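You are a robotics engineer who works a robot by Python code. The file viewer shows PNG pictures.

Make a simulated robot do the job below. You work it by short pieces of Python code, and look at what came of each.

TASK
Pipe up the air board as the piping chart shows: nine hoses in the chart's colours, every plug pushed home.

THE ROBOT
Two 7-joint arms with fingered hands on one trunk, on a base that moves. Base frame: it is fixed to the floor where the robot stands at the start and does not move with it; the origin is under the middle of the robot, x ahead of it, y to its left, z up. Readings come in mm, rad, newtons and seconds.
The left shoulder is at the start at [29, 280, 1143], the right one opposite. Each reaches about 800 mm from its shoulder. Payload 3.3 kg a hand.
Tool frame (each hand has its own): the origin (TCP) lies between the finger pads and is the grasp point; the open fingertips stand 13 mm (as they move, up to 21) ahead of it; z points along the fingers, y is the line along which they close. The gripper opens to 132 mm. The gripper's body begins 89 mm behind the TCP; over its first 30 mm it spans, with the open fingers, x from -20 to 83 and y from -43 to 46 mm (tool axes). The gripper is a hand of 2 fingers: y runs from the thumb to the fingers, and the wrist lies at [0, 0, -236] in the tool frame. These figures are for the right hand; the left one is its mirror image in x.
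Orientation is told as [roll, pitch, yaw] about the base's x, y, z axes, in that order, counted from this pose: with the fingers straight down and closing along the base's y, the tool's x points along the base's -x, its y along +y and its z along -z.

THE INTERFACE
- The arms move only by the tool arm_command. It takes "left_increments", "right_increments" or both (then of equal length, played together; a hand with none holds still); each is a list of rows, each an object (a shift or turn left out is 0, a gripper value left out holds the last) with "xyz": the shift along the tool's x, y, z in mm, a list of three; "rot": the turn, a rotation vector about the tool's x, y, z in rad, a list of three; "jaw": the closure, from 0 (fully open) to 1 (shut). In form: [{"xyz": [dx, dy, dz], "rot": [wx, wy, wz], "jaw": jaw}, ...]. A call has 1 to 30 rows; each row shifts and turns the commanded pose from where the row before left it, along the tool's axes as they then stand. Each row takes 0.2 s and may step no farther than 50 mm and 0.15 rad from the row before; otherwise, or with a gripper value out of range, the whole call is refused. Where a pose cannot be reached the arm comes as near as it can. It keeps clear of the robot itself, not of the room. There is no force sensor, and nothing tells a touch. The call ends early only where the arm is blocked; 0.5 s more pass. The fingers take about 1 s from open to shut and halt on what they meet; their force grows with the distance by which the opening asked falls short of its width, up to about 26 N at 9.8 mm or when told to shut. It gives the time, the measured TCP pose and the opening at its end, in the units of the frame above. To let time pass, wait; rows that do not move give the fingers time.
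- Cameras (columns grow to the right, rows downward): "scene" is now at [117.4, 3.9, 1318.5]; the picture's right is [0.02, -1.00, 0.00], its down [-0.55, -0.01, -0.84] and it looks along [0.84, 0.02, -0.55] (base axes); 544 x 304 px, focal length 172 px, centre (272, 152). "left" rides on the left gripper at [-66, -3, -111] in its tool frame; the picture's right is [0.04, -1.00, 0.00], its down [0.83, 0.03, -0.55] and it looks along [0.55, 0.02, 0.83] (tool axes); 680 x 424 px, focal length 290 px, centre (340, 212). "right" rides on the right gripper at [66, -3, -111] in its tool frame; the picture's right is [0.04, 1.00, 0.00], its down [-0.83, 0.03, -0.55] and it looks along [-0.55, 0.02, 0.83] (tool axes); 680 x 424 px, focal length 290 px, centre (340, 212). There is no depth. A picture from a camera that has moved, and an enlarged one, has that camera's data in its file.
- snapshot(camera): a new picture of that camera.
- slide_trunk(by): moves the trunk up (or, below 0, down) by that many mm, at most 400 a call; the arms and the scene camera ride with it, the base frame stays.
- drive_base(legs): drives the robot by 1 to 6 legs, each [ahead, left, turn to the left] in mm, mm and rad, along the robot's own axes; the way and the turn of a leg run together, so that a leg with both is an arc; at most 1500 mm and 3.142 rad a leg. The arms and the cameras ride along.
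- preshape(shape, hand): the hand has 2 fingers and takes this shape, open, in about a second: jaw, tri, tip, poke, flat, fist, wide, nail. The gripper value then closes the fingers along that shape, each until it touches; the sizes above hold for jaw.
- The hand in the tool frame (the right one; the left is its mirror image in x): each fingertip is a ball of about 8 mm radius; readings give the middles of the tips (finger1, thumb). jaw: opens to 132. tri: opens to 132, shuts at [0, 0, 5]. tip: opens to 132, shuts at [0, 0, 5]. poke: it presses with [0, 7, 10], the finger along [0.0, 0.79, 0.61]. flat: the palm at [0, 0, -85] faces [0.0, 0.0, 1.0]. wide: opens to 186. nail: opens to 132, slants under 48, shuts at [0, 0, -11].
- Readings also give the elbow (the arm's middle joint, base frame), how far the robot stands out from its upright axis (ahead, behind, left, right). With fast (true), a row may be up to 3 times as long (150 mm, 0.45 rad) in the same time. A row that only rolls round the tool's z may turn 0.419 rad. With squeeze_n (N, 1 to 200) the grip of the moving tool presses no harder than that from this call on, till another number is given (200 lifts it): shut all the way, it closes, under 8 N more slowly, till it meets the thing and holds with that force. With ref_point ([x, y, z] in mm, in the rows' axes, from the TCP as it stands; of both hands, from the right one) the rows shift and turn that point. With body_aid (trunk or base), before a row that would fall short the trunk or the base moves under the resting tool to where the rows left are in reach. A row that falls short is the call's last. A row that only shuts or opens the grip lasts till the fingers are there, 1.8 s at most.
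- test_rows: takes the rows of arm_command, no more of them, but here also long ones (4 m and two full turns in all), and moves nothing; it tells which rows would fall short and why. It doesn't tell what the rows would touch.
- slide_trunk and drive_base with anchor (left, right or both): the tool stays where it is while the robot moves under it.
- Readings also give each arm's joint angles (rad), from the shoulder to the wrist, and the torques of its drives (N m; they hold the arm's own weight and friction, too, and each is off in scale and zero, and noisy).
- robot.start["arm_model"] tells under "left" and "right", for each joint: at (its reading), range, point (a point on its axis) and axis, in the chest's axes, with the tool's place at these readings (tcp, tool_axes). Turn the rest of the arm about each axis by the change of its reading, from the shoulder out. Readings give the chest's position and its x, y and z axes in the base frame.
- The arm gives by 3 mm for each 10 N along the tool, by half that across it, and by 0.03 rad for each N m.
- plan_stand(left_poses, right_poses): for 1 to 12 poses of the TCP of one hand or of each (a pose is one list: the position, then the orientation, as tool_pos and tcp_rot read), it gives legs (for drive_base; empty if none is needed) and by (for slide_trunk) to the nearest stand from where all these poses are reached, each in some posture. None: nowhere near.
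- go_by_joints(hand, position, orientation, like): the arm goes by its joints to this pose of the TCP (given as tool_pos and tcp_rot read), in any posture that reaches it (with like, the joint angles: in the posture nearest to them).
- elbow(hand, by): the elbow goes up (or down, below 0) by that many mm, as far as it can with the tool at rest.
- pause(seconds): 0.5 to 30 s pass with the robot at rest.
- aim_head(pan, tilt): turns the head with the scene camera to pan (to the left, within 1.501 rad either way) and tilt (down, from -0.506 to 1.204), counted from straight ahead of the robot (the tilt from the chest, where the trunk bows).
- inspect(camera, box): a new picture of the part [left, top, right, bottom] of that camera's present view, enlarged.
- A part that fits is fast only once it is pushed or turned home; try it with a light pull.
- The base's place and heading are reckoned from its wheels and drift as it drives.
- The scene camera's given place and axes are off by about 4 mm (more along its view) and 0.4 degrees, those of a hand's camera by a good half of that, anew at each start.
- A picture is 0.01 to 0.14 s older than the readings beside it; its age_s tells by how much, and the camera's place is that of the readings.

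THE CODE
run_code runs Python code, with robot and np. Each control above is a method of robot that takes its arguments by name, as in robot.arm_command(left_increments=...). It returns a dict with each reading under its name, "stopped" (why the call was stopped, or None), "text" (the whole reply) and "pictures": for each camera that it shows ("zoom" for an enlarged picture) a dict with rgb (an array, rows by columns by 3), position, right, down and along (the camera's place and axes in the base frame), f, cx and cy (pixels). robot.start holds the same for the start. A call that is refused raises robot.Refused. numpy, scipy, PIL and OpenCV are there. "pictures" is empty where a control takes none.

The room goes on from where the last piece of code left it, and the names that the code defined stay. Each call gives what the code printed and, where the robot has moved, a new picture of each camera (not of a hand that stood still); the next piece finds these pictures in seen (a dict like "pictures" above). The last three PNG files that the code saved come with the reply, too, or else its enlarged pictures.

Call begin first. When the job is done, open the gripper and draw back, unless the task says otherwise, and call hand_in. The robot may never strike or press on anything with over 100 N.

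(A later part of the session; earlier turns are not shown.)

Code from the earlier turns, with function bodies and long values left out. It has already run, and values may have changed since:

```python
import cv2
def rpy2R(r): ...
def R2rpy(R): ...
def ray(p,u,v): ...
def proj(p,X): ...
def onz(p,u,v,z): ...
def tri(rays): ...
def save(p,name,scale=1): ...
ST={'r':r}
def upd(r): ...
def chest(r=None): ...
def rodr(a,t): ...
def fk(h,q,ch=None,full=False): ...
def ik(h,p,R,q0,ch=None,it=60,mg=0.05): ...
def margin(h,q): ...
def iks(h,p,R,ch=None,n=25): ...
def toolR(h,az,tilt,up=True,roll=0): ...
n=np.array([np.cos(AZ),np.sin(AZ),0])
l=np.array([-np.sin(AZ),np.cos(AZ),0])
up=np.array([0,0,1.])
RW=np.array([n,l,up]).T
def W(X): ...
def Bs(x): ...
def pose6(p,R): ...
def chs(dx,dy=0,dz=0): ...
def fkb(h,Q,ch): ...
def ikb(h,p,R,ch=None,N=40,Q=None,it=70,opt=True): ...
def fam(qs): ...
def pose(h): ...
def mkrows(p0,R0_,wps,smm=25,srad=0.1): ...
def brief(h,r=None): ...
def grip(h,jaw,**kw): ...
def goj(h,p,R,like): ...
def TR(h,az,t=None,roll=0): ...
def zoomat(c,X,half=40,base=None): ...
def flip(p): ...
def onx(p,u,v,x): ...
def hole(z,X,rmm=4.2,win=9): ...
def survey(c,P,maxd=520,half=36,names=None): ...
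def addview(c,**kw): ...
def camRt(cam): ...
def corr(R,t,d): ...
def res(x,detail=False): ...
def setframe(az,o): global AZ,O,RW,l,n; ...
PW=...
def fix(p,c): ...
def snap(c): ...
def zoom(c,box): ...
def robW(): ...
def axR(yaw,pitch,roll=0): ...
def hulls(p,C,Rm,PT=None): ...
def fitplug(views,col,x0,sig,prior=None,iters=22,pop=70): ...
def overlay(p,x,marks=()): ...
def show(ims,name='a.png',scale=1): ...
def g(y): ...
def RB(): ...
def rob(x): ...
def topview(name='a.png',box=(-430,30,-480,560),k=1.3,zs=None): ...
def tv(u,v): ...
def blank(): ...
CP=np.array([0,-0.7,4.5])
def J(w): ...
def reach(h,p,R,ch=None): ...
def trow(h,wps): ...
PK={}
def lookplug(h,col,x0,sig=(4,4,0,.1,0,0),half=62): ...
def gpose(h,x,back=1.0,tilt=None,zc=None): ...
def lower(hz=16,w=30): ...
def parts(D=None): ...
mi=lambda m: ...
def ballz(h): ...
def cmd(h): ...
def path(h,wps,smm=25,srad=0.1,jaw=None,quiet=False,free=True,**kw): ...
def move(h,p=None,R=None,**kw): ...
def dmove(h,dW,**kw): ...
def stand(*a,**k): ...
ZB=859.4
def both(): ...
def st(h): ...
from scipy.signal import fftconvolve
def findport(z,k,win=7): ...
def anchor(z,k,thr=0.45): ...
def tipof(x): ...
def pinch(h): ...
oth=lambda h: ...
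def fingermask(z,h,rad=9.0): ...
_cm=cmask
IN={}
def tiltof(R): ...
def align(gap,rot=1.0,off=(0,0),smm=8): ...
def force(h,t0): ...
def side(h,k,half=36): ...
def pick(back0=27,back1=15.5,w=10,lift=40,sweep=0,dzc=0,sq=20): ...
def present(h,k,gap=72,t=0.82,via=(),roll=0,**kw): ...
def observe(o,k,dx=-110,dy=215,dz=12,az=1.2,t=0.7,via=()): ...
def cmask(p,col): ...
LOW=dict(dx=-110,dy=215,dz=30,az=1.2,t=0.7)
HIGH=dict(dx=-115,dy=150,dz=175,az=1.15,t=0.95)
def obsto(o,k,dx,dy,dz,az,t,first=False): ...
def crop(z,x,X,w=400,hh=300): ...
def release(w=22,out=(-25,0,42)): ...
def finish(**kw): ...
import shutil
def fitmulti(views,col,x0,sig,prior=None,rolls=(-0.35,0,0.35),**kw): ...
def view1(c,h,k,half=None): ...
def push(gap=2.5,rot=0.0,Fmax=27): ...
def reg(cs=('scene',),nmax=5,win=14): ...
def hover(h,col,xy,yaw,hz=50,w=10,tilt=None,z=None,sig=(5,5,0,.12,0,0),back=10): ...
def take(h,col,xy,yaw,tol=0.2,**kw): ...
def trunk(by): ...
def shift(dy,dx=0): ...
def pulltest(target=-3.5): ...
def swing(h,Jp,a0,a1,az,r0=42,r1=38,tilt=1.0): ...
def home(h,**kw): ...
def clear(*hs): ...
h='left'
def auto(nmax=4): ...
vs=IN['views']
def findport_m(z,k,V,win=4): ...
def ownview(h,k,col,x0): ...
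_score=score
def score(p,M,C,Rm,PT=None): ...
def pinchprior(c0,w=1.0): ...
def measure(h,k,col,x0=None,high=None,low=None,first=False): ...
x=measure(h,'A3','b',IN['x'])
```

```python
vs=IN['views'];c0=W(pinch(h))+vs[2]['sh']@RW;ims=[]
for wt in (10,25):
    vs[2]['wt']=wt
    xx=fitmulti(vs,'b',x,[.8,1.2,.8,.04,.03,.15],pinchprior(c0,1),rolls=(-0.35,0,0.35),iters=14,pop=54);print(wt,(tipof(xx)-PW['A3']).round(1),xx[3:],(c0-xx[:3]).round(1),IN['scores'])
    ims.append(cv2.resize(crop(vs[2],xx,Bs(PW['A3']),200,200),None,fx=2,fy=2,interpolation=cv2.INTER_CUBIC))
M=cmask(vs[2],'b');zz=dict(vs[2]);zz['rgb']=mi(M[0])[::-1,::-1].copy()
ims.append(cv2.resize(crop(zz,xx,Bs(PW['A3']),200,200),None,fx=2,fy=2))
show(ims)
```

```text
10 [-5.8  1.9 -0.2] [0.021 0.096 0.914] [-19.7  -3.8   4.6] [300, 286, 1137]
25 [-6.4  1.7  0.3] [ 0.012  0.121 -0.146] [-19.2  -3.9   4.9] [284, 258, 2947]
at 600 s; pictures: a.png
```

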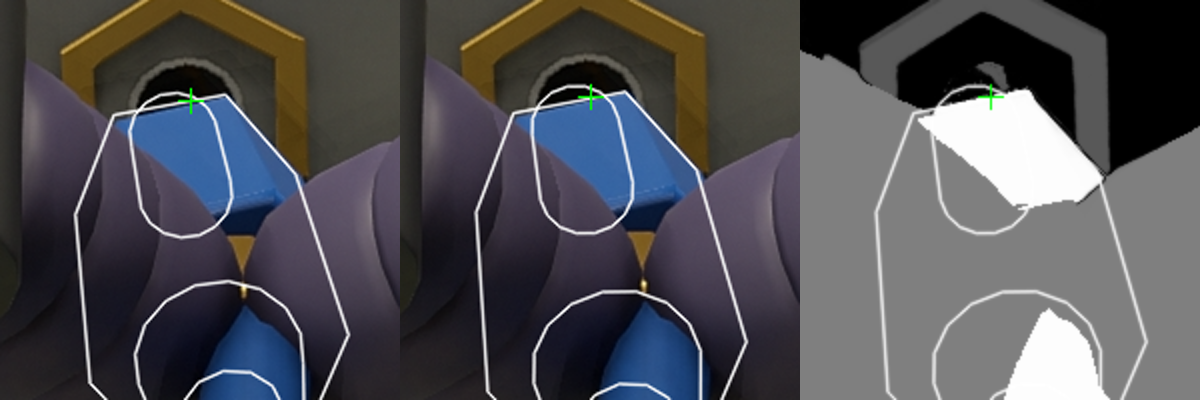

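```python
_ov=ownview
def ownview(h,k,col,x0):
    z=_ov(h,k,col,x0);v=proj(z,pinch(h)+(z['sh'] if z['sh'] is not None else 0))[1];z['cut']=int(v+12);z['wt']=8 if z['sh'] is not None else 2;return z
_cm2=cmask
def cmask(p,col):
    M=_cm2(p,col)
    if 'cut' in p:
        for m in M: m[:max(0,p['cut'])]=0
    return M
def auto(nmax=4):
    h,k,col=IN['h'],IN['k'],IN['col']
    for i in range(nmax):
        x=IN['x'];e=tipof(x)-PW[k];big=np.abs(x[3:5]).max()>0.07 or np.abs(e[1:]).max()>3.5
        x1=align(9 if big else 6,rot=0.7 if np.abs(x[3:5]).max()>0.035 else 0,off=np.clip(0.25*e[1:],-0.8,0.8));x=measure(h,k,col,x1);e=tipof(x)-PW[k]
        if not IN['good']: print('fit doubtful');return
        if np.abs(e[1:]).max()<1.8 and np.abs(x[3:5]).max()<0.055 and e[0]>-9.5:
            x=x.copy();x[1:3]-=0.2*e[1:];IN['x']=x;return finish()
    print('not settled')
x[1]-=0.4;IN['x']=x;auto()
```

```text
tilt 0.84
tip-port [-6.9  1.6 -0.1] (side only [1.4 0.2] ) yaw,pitch,roll [ 0.025 -0.036 -0.192] pinch-centre [-21.   -0.8   3. ] anch [0.78, 0.75, 0.67] [-0.3 -0.3 -0.9] sc [412, 400, 364]
tilt 0.84
1.3mm:1N 3.5mm:6N 7.2mm:8N 8.0mm:12N 8.7mm:18N 12.5mm:18N 12.6mm:23N 12.7mm:28N  [28.4 -3.5 -3.2]
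at 610 s; pictures: scene, right, left, m.png, a.png
```

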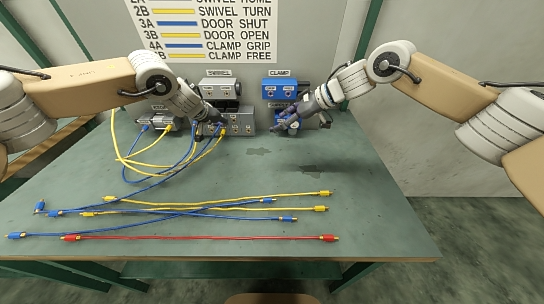

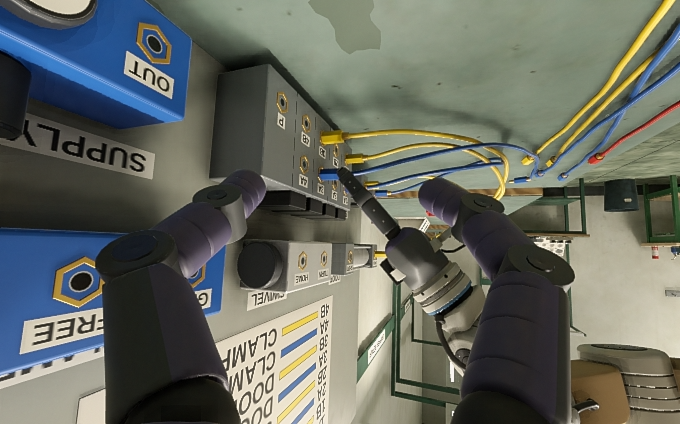

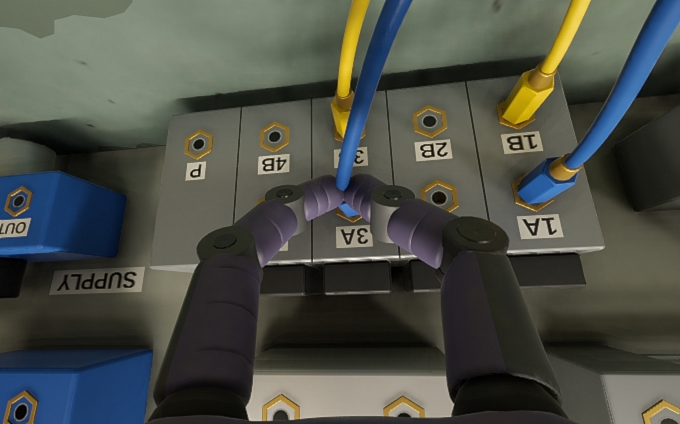

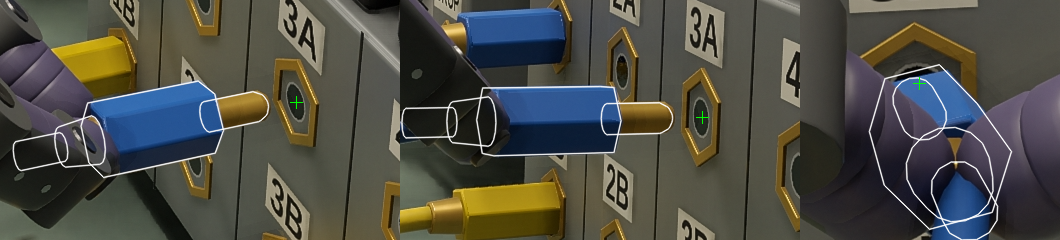

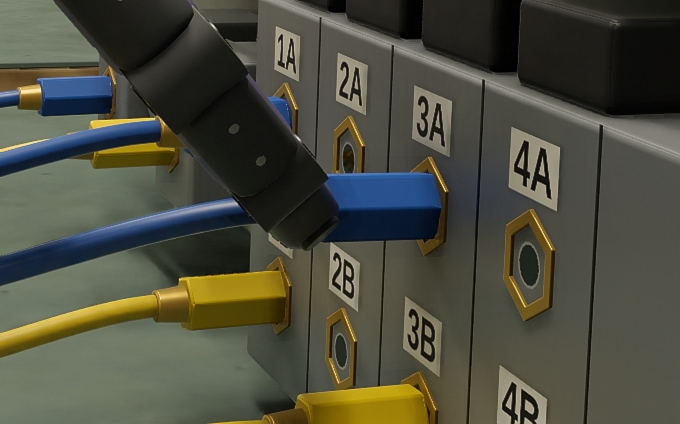

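```python
def push(gap=2.5,rot=0.0,Fmax=27):
    h,k=IN['h'],IN['k'];align(gap,rot=rot);T0=np.array(ST['r'][h+'_joint torques']);IN['T0']=T0;x0=W(pinch(h))[0];tot=0;ok=False;log=''
    for d in (3,3,4,4,3,2.5,2,2,2,2,2,2,2):
        F=force(h,T0) if tot else np.zeros(3)
        lat=np.clip(-0.12*F[1:]*(np.abs(F[1:])>1.8),-0.5,0.5) if tot>gap+6 else (0,0)
        dmove(h,[d,lat[0],lat[1]],smm=2.5,quiet=True);tot+=d;F=force(h,T0);adv=W(pinch(h))[0]-x0-gap;log+='%.1fmm:%.0fN '%(adv,F[0])
        if F[0]>8 and adv<2.2: print('MISSED the bore');dmove(h,[-tot-4,0,0],smm=4,quiet=True);break
        if F[0]>19.5 and adv>12.0: ok=True;break
        if F[0]>Fmax: break
    print(log,F);IN['ok']=ok;return ok
show(pulltest()+release(),'b.png')
clear();stand(-440,x=-695)
take(h,'r',(-399,-338),-1.55,back0=24)
```

```text
pull [-3.6  0.4  3.3] pinch moved 0.0
!! off target by 6.8 [0.006 0.003 0.003] 
stand [-694.428 -445.79    -0.001] None
reg 5 [-1.208 -5.502  0.   ] max res 0.2 robot [-693.306 -440.153   -0.001]
(0.24, array([ 1.61,  0.92, -1.88,  2.28, -0.6 , -0.  , -0.29]))
left W [-397.7 -324.8  910.8] rot [-0.004  0.749  1.908] w 10.4 q [ 1.88  0.96 -1.97  2.36 -0.6   0.11 -0.15] t 627.0 
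plug [-398.951 -334.93   856.7     -1.569    0.       0.   ] [442]
refit along,lateral [ 0.5 -0.2] [282]
down [861.8 863. ] [ 0.4 -2.7 -2.8]
slid [861.9 863.1] [ 0.6 -1.6 -1.5]
[864.6 864. ] 6.0 [[0.4, 8.8, 3.7], [0.0, -10.3, 4.1]] [6.93, -1.56, 2.81, 1.31, 1.19, 0.14, 0.08] 630.8
[903.4 903.7] 2.5 [[0.5, 6.7, 4.3], [0.6, -8.3, 4.0]] [6.99, -1.6, 2.73, 0.36, 1.38, 0.16, 0.04] 633.2
at 633 s; pictures: scene, right, left, b.png, a.png
```

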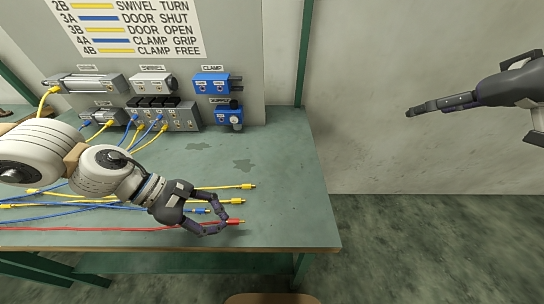

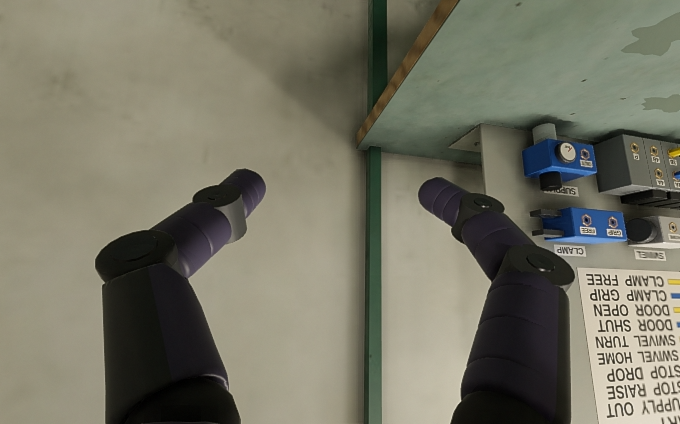

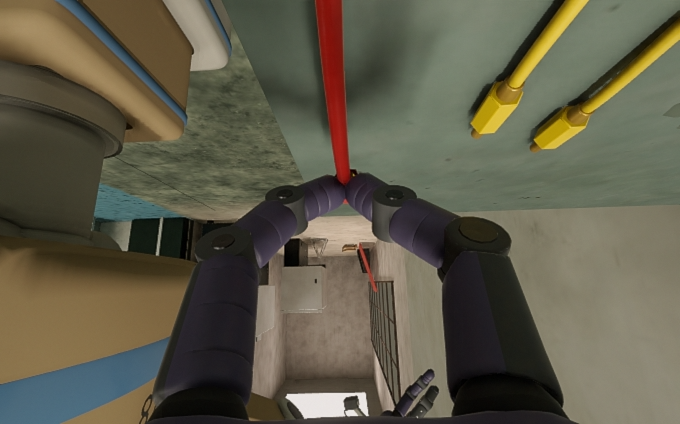

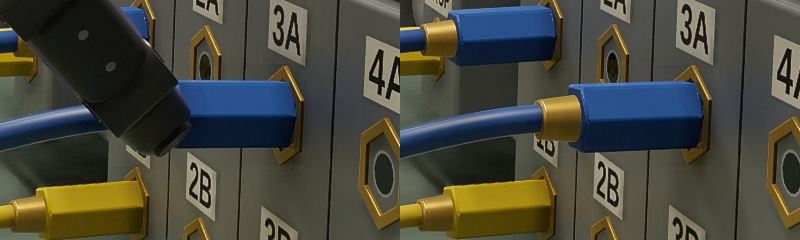

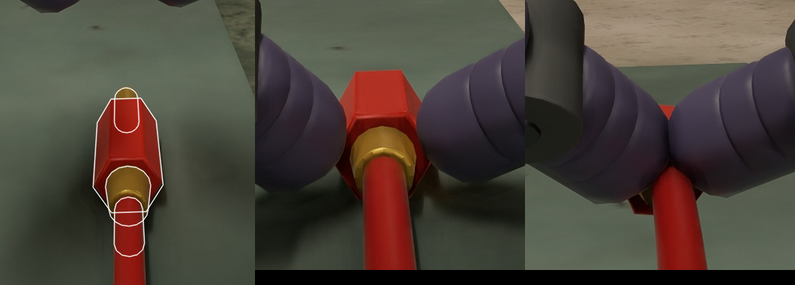

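```python
def pick(back0=24,back1=15.5,w=10,lift=40,sweep=0,dzc=0,sq=20):
    h,x,t=PK['h'],PK['x'],PK['tilt'];zb=ZB+dzc
    p,R=gpose(h,x,back=back0,tilt=t,zc=zb);move(h,p+up*13,R,smm=12,quiet=True,jaw=J(w))
    z=zoomat(h,Bs(x[:3]),55);fingermask(z,h);x2,s_=fitplug([z],PK['col'],x,[1.5,1.5,0,.03,0,0],iters=14)
    ax=RW.T@axR(x[3],0);d=(x2[:3]-x[:3])@ax;x=x.copy();x[:3]+=ax[:,1]*np.clip(d[1],-3,3)+ax[:,0]*np.clip(d[0],-3,3)*0.5
    off=pinch(h)-(cmd(h)[0]+cmd(h)[1]@CP);off=np.clip(off,-2,2)*0.6;log=[d[:2].round(1)]
    p,R=gpose(h,x,back=back0,tilt=t,zc=zb);move(h,p-off+up*0.8,R,smm=5,quiet=True,free=False);log.append(ballz(h))
    if sweep: grip(h,J(sweep));grip(h,J(w))
    p,R=gpose(h,x,back=back1,tilt=t,zc=zb);move(h,p-off+up*0.3,R,smm=4,quiet=True,free=False);log.append(ballz(h))
    for i in range(3):
        e=ballz(h).mean()-zb
        if e<1.0: break
        dmove(h,[0,0,-min(1.3,e)],quiet=True);log.append(ballz(h))
    ims=[flip(zoomat(h,pinch(h),50))[40:400,160:520]]
    grip(h,1.0,squeeze_n=10);log.append(ballz(h))
    dmove(h,[0,0,14],smm=7,quiet=True);grip(h,1.0,squeeze_n=sq);dmove(h,[0,0,lift-14],smm=10,quiet=True,free=True)
    ft=ST['r'][h+'_fingertips'];PK['gap']=ft[0][1]-ft[1][1];print(*log,'tips',ft)
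    ims.append(flip(zoomat(h,pinch(h),50))[40:400,160:520]);show(ims)
def setdown(h,xy,az,t=None):
    R=TR(h,az,t);move(h,Bs([*xy,ZB+8])-R@CP,R,smm=12,quiet=True);grip(h,J(24));dmove(h,[0,0,40],smm=12,free=True,quiet=True)
dmove(h,[0,0,-20],quiet=True,free=True);shift(-100);dmove(h,[15,-75,0],smm=12,free=True)
path(h,[(Bs([-310,-470,885]),TR(h,-1.2)),(Bs([-250,-445,880]),TR(h,-1.0))],smm=12);setdown(h,(-245,-445),-1.0);reg()
x=hover(h,'r',(-234,-462),-1.0,sig=(7,7,0,.3,0,0))
```

```text
left W [-383.4 -491.9  886.6] rot [-0.001  0.749  1.884] w 2.7 q [ 1.79  0.69 -1.95  2.23 -0.53  0.   -0.08] t 637.7 
left W [-251.8 -443.6  879.7] rot [0.001 0.746 2.459] w 3.1 q [ 1.79  0.72 -1.96  2.05 -0.54 -0.21  0.22] t 641.5 
reg 5 [ 1.059 -1.945  0.001] max res 0.2 robot [-692.215 -536.168   -0.   ]
(0.61, array([ 1.59,  0.66, -1.81,  1.9 , -0.58, -0.23,  0.11]))
left W [-243.  -453.4  909.4] rot [-0.001  0.755  2.46 ] w 14.4 q [ 1.82  0.68 -1.91  2.02 -0.59 -0.18  0.27] t 645.1 
plug [-232.654 -458.792  856.7     -0.803    0.       0.   ] [413]
at 645 s; pictures: scene, right, left, a.png
```

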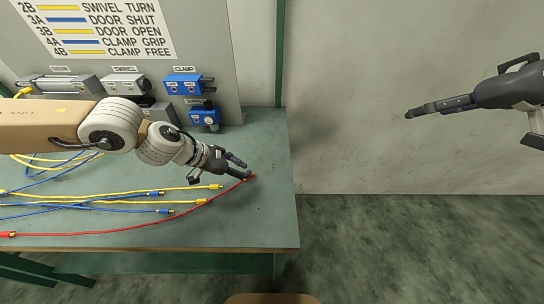

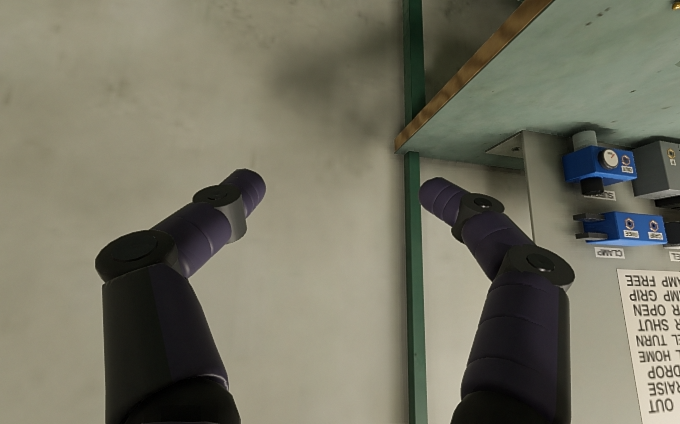

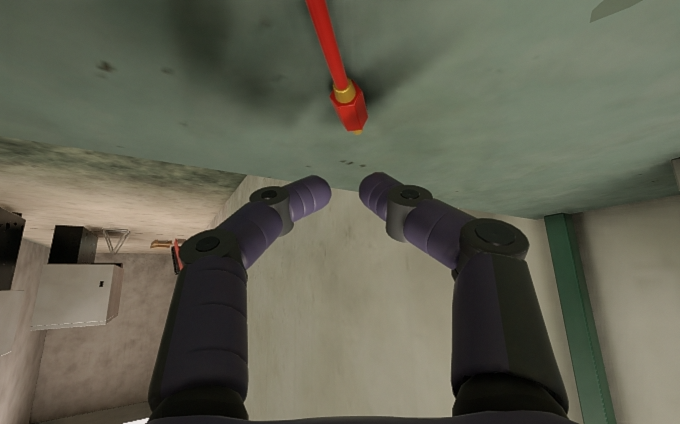

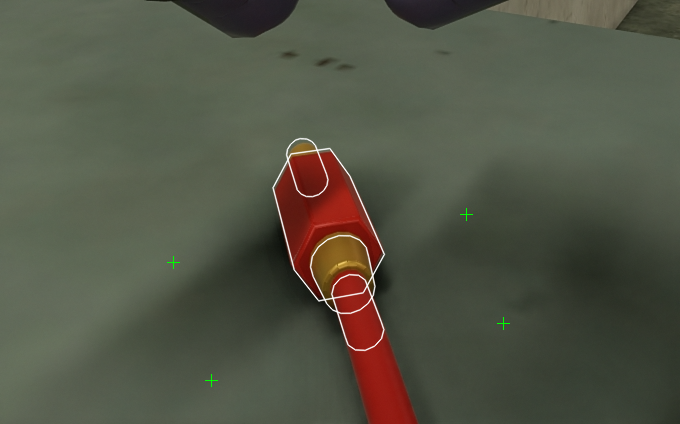

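```python
pick();shutil.copy('a.png','b.png')
if PK['gap']>15.5:
    path(h,[(Bs([-190,-370,930]),TR(h,-0.4))],smm=15,srad=0.08)
    stand(-420,x=-684)
    present(h,'OUT',t=0.82,via=[(Bs([-115,-240,930]),TR(h,-0.1))])
    x=measure(h,'OUT','r',first=True,low=dict(dx=-140,az=1.1))
    if IN['good'] and abs(x[4])<0.33: auto(4)
```

```text
[0.5 0.5] [860.1 860.8] [859.4 860.5] [859.8 860.4] tips [[0.0, 8.8, 7.1], [0.0, -9.3, 5.4]]
left W [-192.  -369.   930.4] rot [0.004 0.756 3.062] w 0.2 q [ 1.94  0.67 -1.92  2.07 -0.88 -0.46  0.9 ] t 653.3 
stand [-690.502 -418.744    0.004] None
reg 5 [-0.077  2.481  0.   ] max res 0.1 robot [-690.559 -421.005    0.003]
left W [ -72.4 -231.2  926.5] rot [-0.004  0.75  -2.826] w 0.2 q [ 1.87  0.37 -1.93  1.5  -1.   -0.43  1.09] t 660.3 
tip-port [-18.6   3.7  -5.3] (side only [ 2.8 -4.7] ) yaw,pitch,roll [ 0.09  -0.071 -0.188] pinch-centre [-21.9  -2.3   4.5] anch [0.78, 0.84, 0.51] [-0.2 -0.5 -1.2] sc [441, 351, 396]
tilt 0.77
tip-port [-9.3  2.  -0.1] (side only [0.8 0.9] ) yaw,pitch,roll [ 0.052 -0.049  0.01 ] pinch-centre [-23.1  -0.5   1.3] anch [0.79, 0.81, 0.78] [-0.3 -1.1 -1.2] sc [462, 350, 392]
tilt 0.74
tip-port [-6.4 -0.7 -0.7] (side only [-2.   0.3] ) yaw,pitch,roll [ 0.014 -0.012 -0.047] pinch-centre [-22.6  -0.2   1.4] anch [0.79, 0.94, 0.81] [-0.2 -0.6 -1. ] sc [468, 363, 387]
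tilt 0.74
1.0mm:-0N 1.7mm:4N 5.1mm:2N 10.3mm:7N 10.9mm:10N 12.1mm:12N 15.3mm:12N 15.2mm:16N 15.2mm:21N  [21.4 -1.  -2.1]
pull [-4.5  0.9  1. ] pinch moved 1.2
at 692 s; pictures: scene, right, left, b.png, m.png, a.png
```

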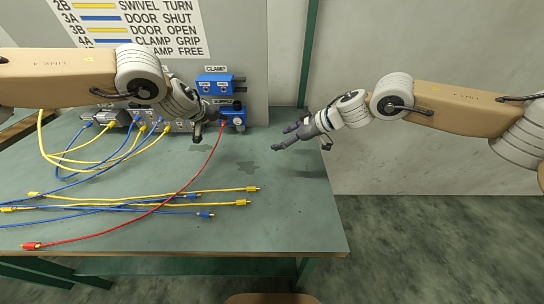

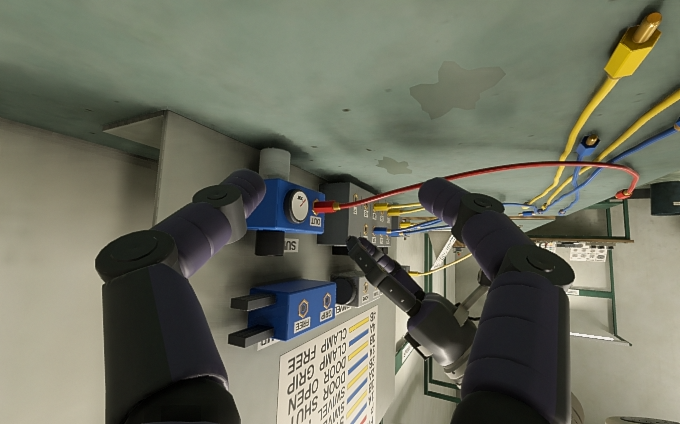

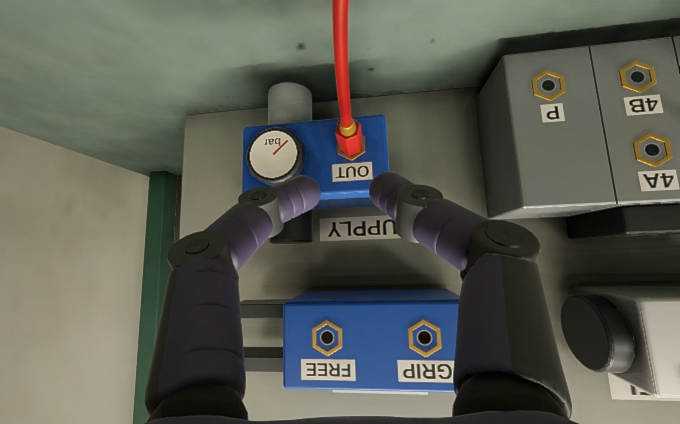

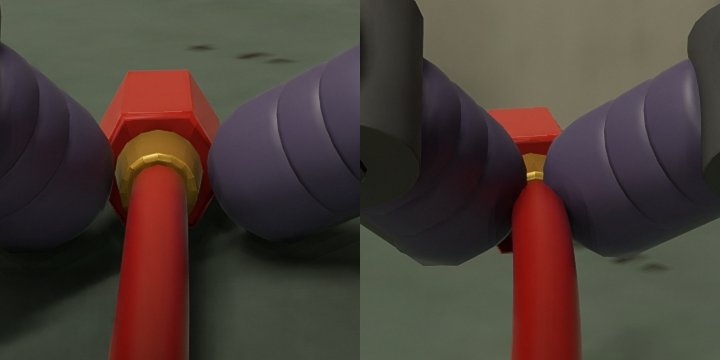

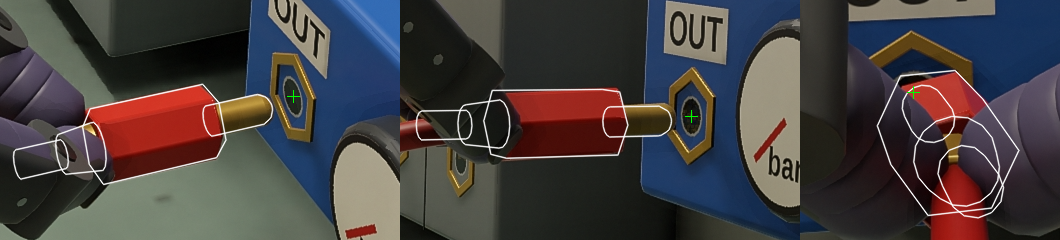

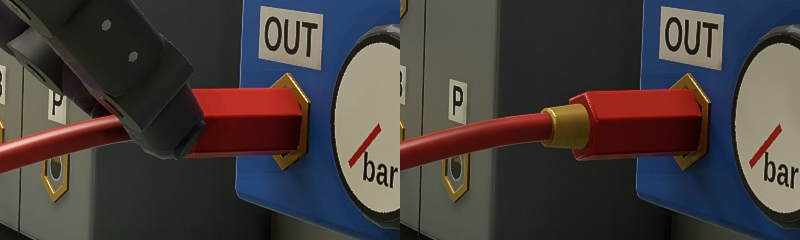

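```python
clear();stand(200,x=-705);topview(box=(-470,30,-430,560),k=1.2);
```

```text
stand [-688.67   203.527   -0.023] None
reg 5 [-1.092 16.234 -0.001] max res 0.4 robot [-687.738  186.703   -0.022]
at 703 s; pictures: scene, right, left, a.png
```

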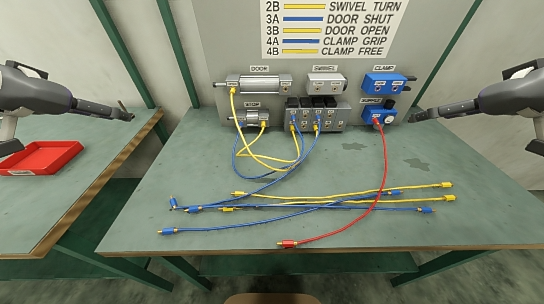

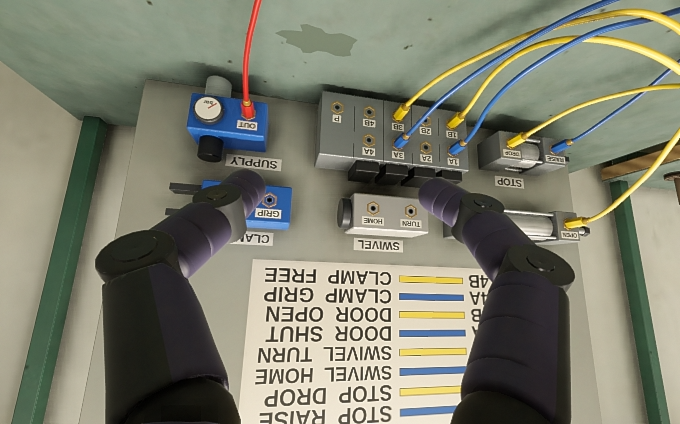

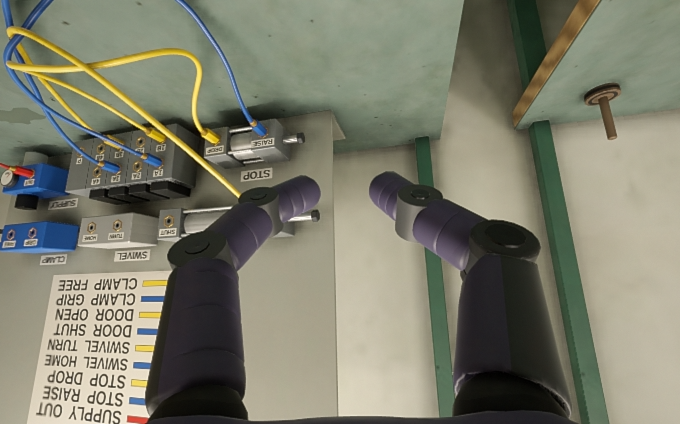

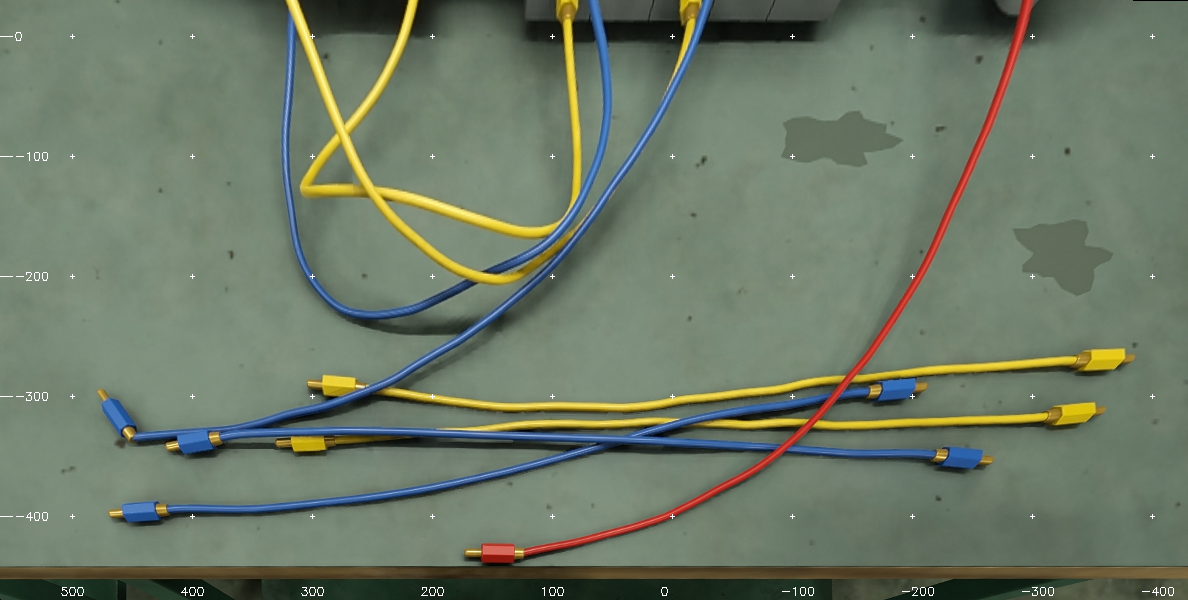

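```python
h='right';RL=tv(497,553)
stand(230,x=-770)
if take(h,'r',RL,1.56) and PK['gap']>15.5:
    shutil.copy('a.png','b.png')
    path(h,[(Bs([-340,60,950]),TR(h,1.0)),(Bs([-290,-30,960]),TR(h,0.5))],smm=15,srad=0.08)
    stand(100,x=-680)
```

```text
stand [-771.885  229.853   -0.001] None
reg 5 [-1.369  1.012  0.001] max res 0.2 robot [-770.348  229.405   -0.001]
(0.43, array([ 1.64,  0.79, -1.85,  2.08, -0.61,  0.11, -0.29]))
right W [-433.2  133.5  911.1] rot [ 0.006 -0.75   1.875] w 10.9 q [ 1.84  0.84 -1.9   2.16 -0.62  0.21 -0.17] t 708.3 
plug [-432.238  144.761  856.7      1.562    0.       0.   ] [404]
[ 2.1 -0.2] [860.8 861.5] [860. 860.] [860.1 860.1] tips [[0.2, 12.2, 6.0], [0.4, -5.8, 5.1]]
right W [-289.9  -29.9  962. ] rot [ 0.002 -0.756  0.81 ] w 0.0 q [ 2.04  1.07 -1.89  2.14 -0.87 -0.21  0.55] t 719.4 
stand [-682.302   96.591    0.002] None
reg 5 [ 2.285 -2.027 -0.001] max res 0.2 robot [-684.695   97.863    0.003]
at 722 s; pictures: scene, right, left, a.png, b.png
```

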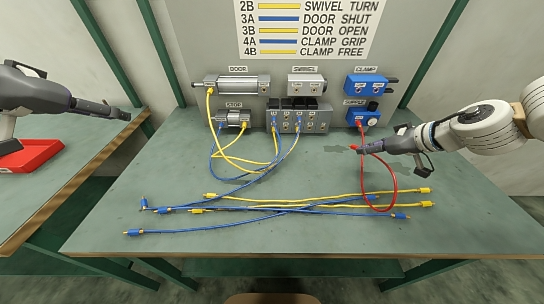

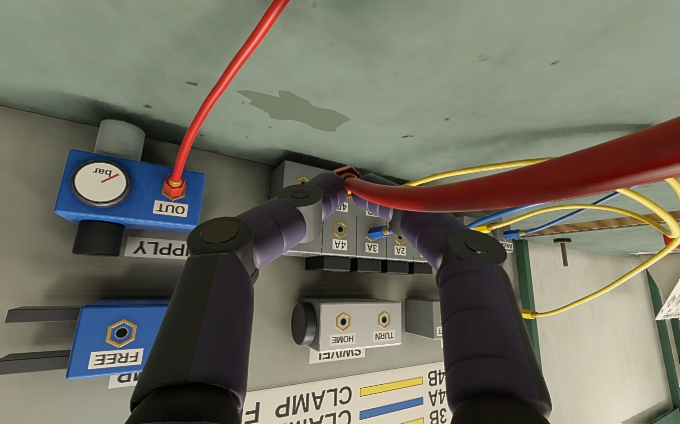

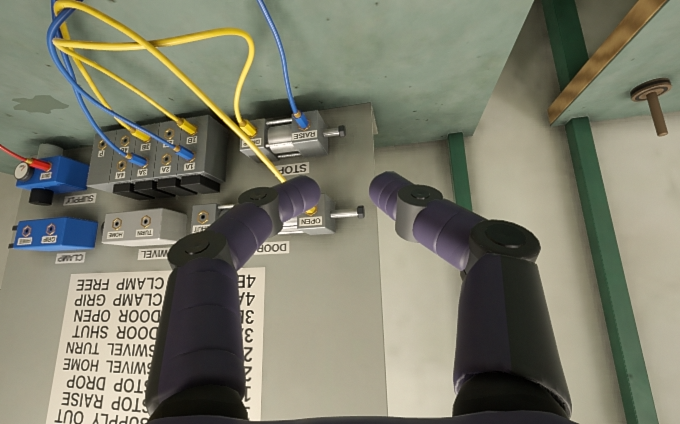

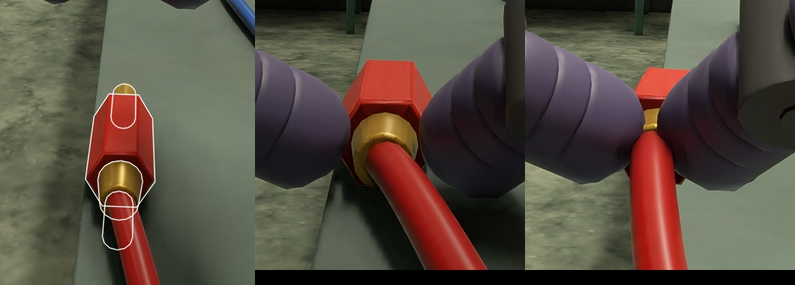

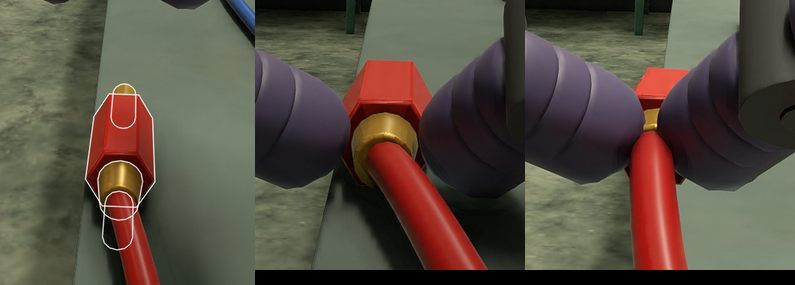

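```python
present(h,'P',t=0.85,gap=76,via=[(Bs([-130,-105,915]),TR(h,0.1))])
HB=dict(dx=-190,dy=230,dz=130,az=1.0,t=0.8)
x=measure(h,'P','r',first=True,high=dict(dz=190,dy=165),low=HB)
```

```text
right W [ -78.6 -101.6  897.6] rot [ 0.001 -0.723  0.316] w 0.0 q [ 1.82  0.4  -1.92  1.52 -0.98 -0.44  1.08] t 725.0 
!! off target by 6.4 [ 0.     0.001 -0.006] 
tip-port [-31.3  -5.4 -20.9] (side only [ -5.2 -20.8] ) yaw,pitch,roll [-0.152 -0.438  0.133] pinch-centre [-18.9   3.2  13.6] anch [0.71, 0.92, 0.44] [-0.1  0.2 -0.5] sc [350, 240, 2]
at 729 s; pictures: scene, right, left, m.png
```

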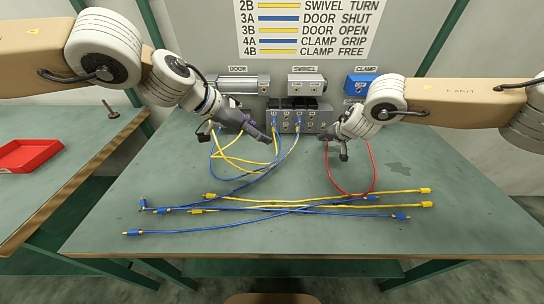

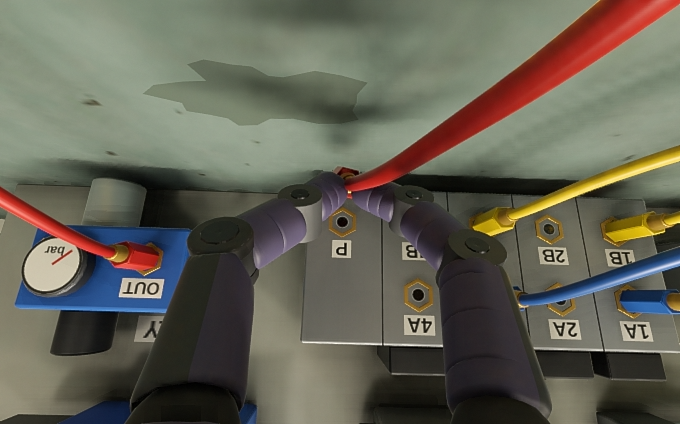

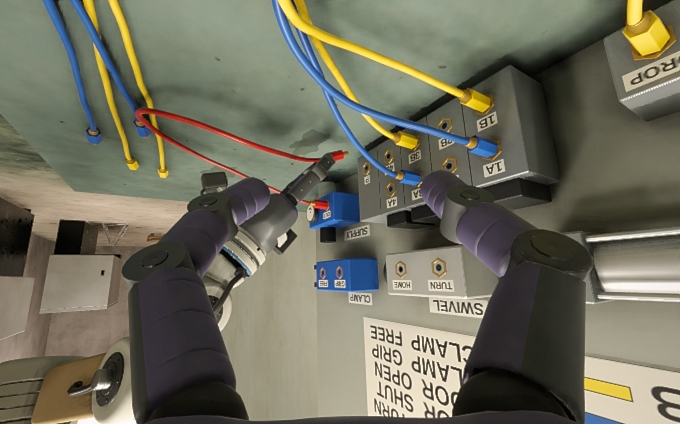

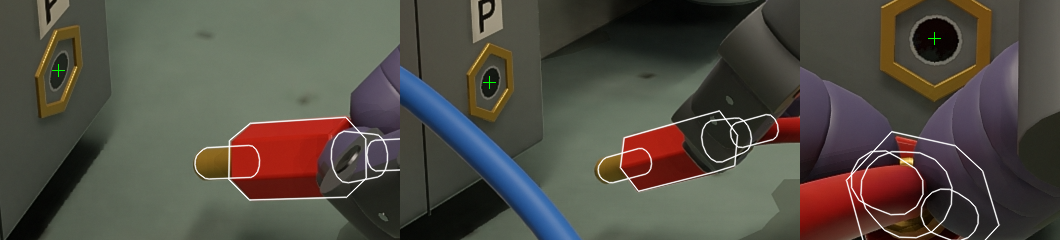

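```python
dmove('left',[-20,20,30],free=True,quiet=True)
dmove(h,[-50,0,0],smm=12,free=True,quiet=True);R=TR(h,0);move(h,Bs([-125,-100,ZB+2])-R@CP,R,smm=6,quiet=True,free=False)
grip(h,J(16));upd(robot.pause(seconds=0.6));dmove(h,[0,0,40],smm=12,free=True,quiet=True)
x=hover(h,'r',(-105,-102),-0.1,sig=(7,7,0,.3,0,0))
```

```text
(0.42, array([ 1.76,  0.34, -1.98,  1.61, -1.04, -0.61,  1.32]))
right W [-119.5  -98.6  909.6] rot [ 0.004 -0.748  0.208] w 11.5 q [ 1.86  0.37 -1.88  1.72 -1.21 -0.56  1.42] t 738.3 
plug [ 165.795 -118.371  856.7     -0.422    0.       0.   ] [0]
at 738 s; pictures: scene, right, left, a.png
```

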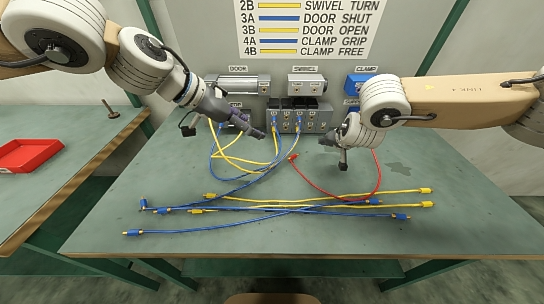

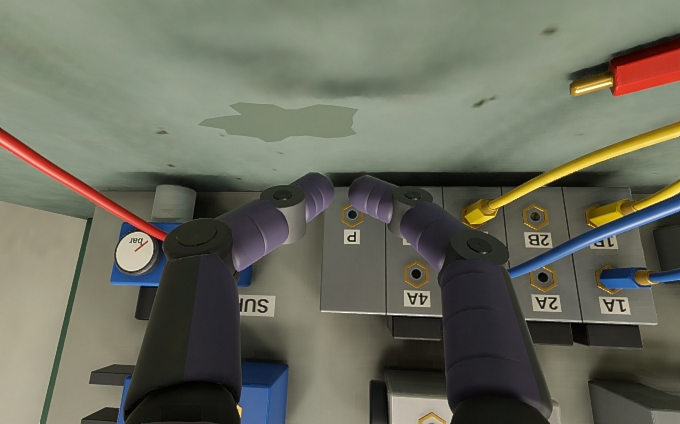

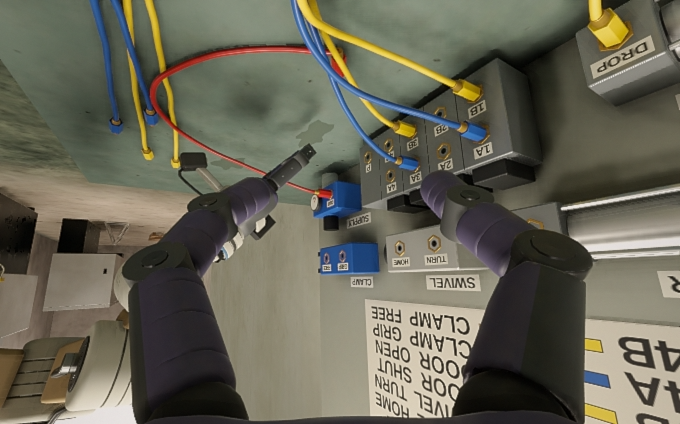

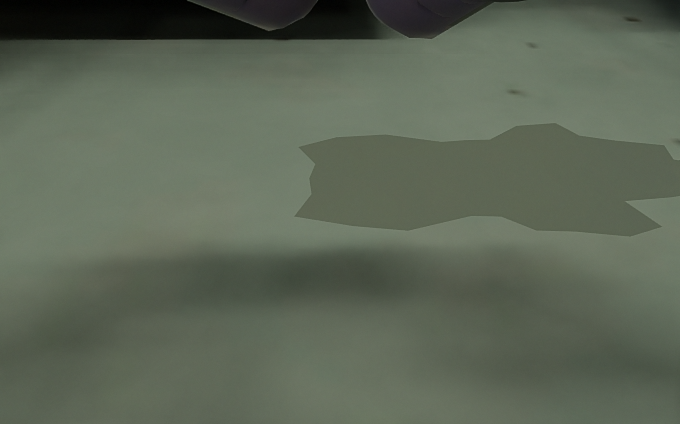

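```python
clear();topview(box=(-380,30,-300,250),k=1.6);
```

```text
!! off target by 6.3 [-0.004  0.     0.002]
at 745 s; pictures: scene, right, left, a.png
```

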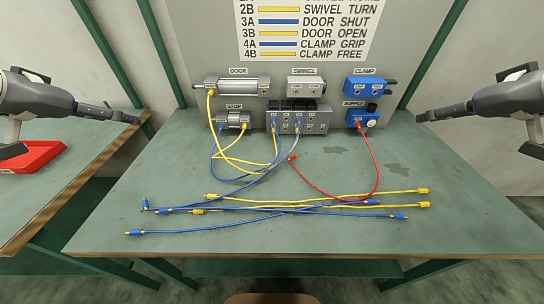

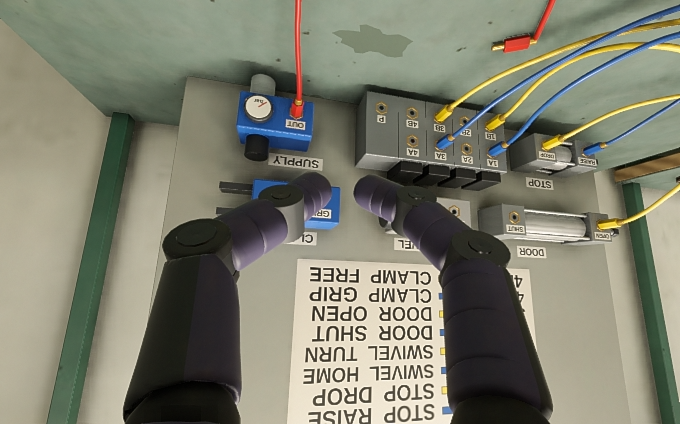

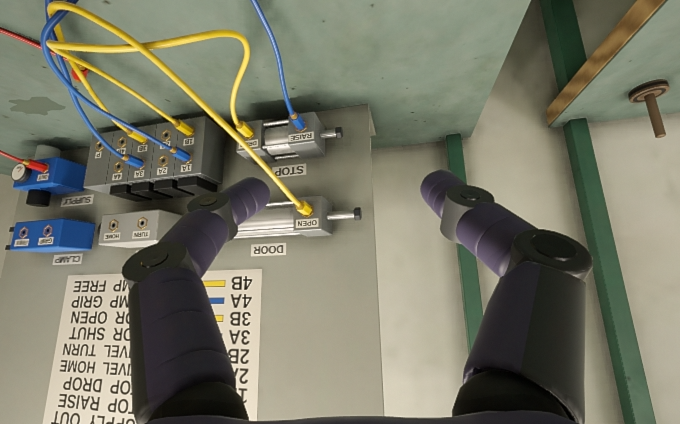

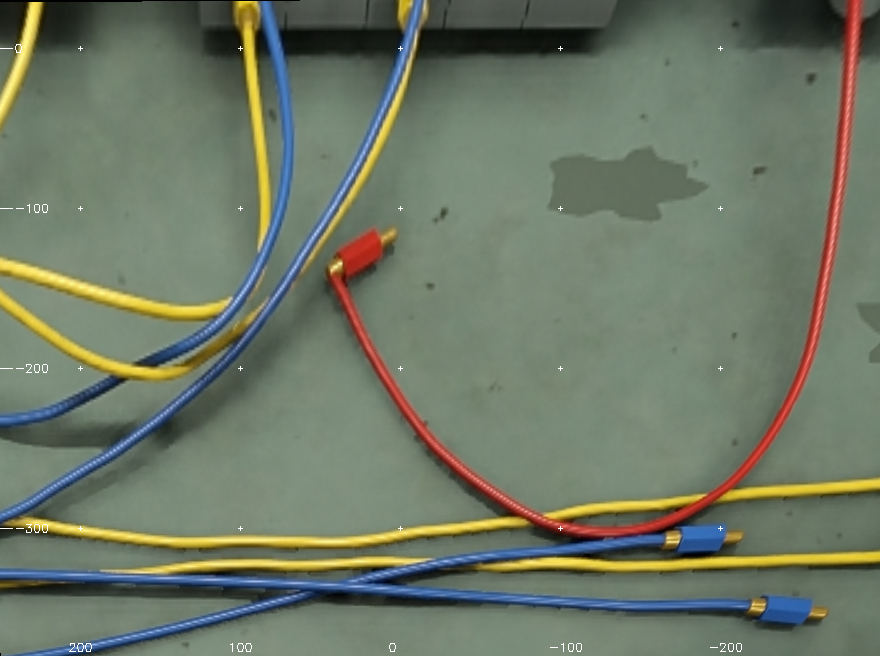

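```python
Jp=tv(331,270)-[1,0]
swing(h,Jp,-1.62,0.0,0.9)
x=hover(h,'r',Jp+[19,12],0.5,sig=(7,7,0,.3,0,0),tilt=0.87)
```

```text
(0.66, array([ 1.74,  0.4 , -1.9 ,  1.44, -0.74,  0.05,  0.2 ])) (0.57, array([ 1.71,  0.17, -1.92,  1.08, -0.74,  0.19,  0.15]))
[861.4 862.6]
(0.62, array([ 1.65,  0.22, -1.84,  1.47, -0.78, -0.4 ,  0.65]))
right W [-133.1   47.8  908.9] rot [ 0.01  -0.702  0.817] w 10.1 q [ 1.87  0.24 -1.96  1.61 -0.77 -0.3   0.84] t 755.0 
plug [-132.503   60.959  856.7      0.222    0.       0.   ] [485]
at 755 s; pictures: scene, right, a.png
```

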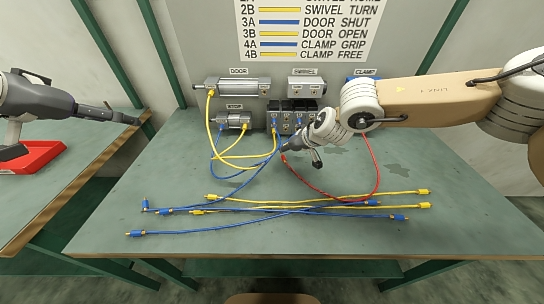

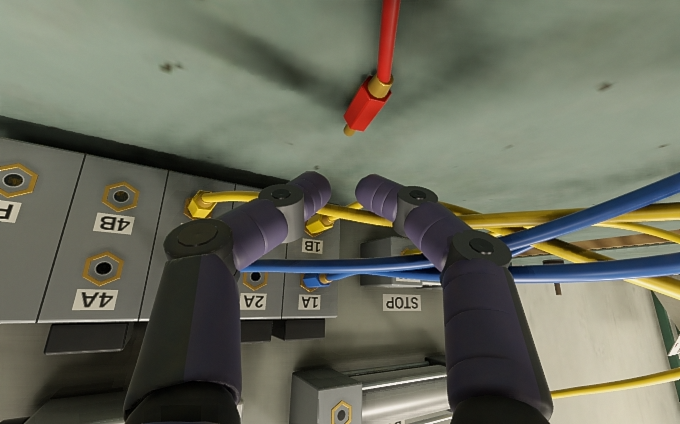

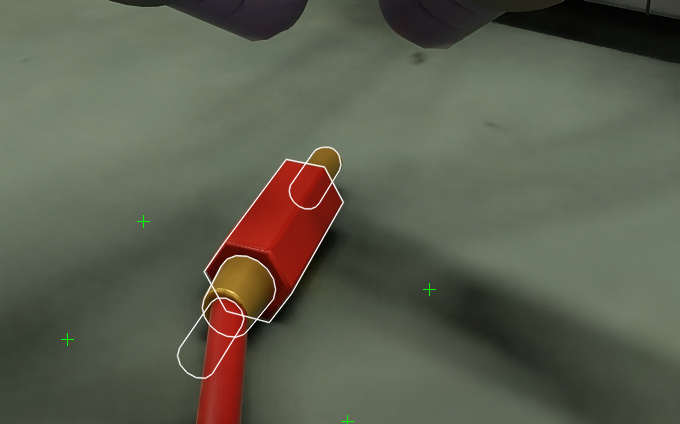

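```python
PK['x'][3]=0.27
pick(back0=23,w=11,lift=18);shutil.copy('a.png','b.png')
if PK['gap']>15.5:
    present(h,'P',t=0.87,gap=76,via=[(Bs([-150,-20,882]),TR(h,0.25,0.87)),(Bs([-120,-90,897]),TR(h,0.1,0.87))],smm=12)
    x=measure(h,'P','r',first=True,high=dict(dz=190,dy=165),low=HB)
    if IN['good'] and -0.2<x[4]<0.33: auto(4)
```

```text
[-2.7 -1.4] [861.  860.9] [860.7 861.3] [861.3 861.1] [861.3 861.4] [860.4 860. ] [861.3 861.2] tips [[0.4, 9.2, 5.8], [0.0, -8.7, 4.2]]
right W [-79.2 -97.6 896.4] rot [-0.007 -0.696  0.322] w 3.6 q [ 1.85  0.35 -2.    1.5  -0.95 -0.39  1.11] t 766.5 
!! off target by 7.3 [ 0.008 -0.     0.003] 
tip-port [-28.7  -2.2  -2.6] (side only [-1.8 -1.9] ) yaw,pitch,roll [-0.091 -0.072 -0.069] pinch-centre [-19.7   1.8   2.6] anch [0.71, 0.93, 0.48] [-0.2 -0.6 -1. ] sc [439, 282, 564]
tilt 0.82
tip-port [-8.1 -2.2  1. ] (side only [-1.4  1.9] ) yaw,pitch,roll [0.007 0.019 0.06 ] pinch-centre [-20.   -0.1   2.4] anch [0.68, 0.93, 0.61] [-0.5 -1.4 -2.4] sc [445, 319, 563]
tilt 0.82
tip-port [-6.1  0.4  2. ] (side only [2.1 3.5] ) yaw,pitch,roll [0.002 0.038 0.027] pinch-centre [-20.3   0.2   2.4] anch [0.68, 0.94, 0.69] [-0.  -1.3 -0.4] sc [450, 320, 501]
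tilt 0.85
!! off target by 7.0 [ 0.006  0.008 -0.006] 
tip-port [-6.1 -1.9 -0. ] (side only [-1.   0.9] ) yaw,pitch,roll [-0.066 -0.026 -0.063] pinch-centre [-19.6   2.    4.9] anch [0.68, 0.97, 0.67] [-0.1  0.6 -0.2] sc [443, 315, 527]
tilt 0.83
tip-port [-7.   0.7  1.1] (side only [-0.8  0.4] ) yaw,pitch,roll [0.03  0.044 0.062] pinch-centre [-20.4  -0.2   4.9] anch [0.67, 0.97, 0.66] [ 0.1 -0.3  0.2] sc [443, 359, 528]
tilt 0.83
-0.1mm:-1N 2.6mm:3N 2.3mm:4N 7.1mm:6N 8.6mm:12N 12.4mm:8N 13.2mm:12N 13.3mm:17N 13.6mm:22N  [22.4  2.1 -2.9]
pull [-3.8 -0.6 -0. ] pinch moved -0.3
at 799 s; pictures: scene, right, left, b.png, m.png, a.png
```

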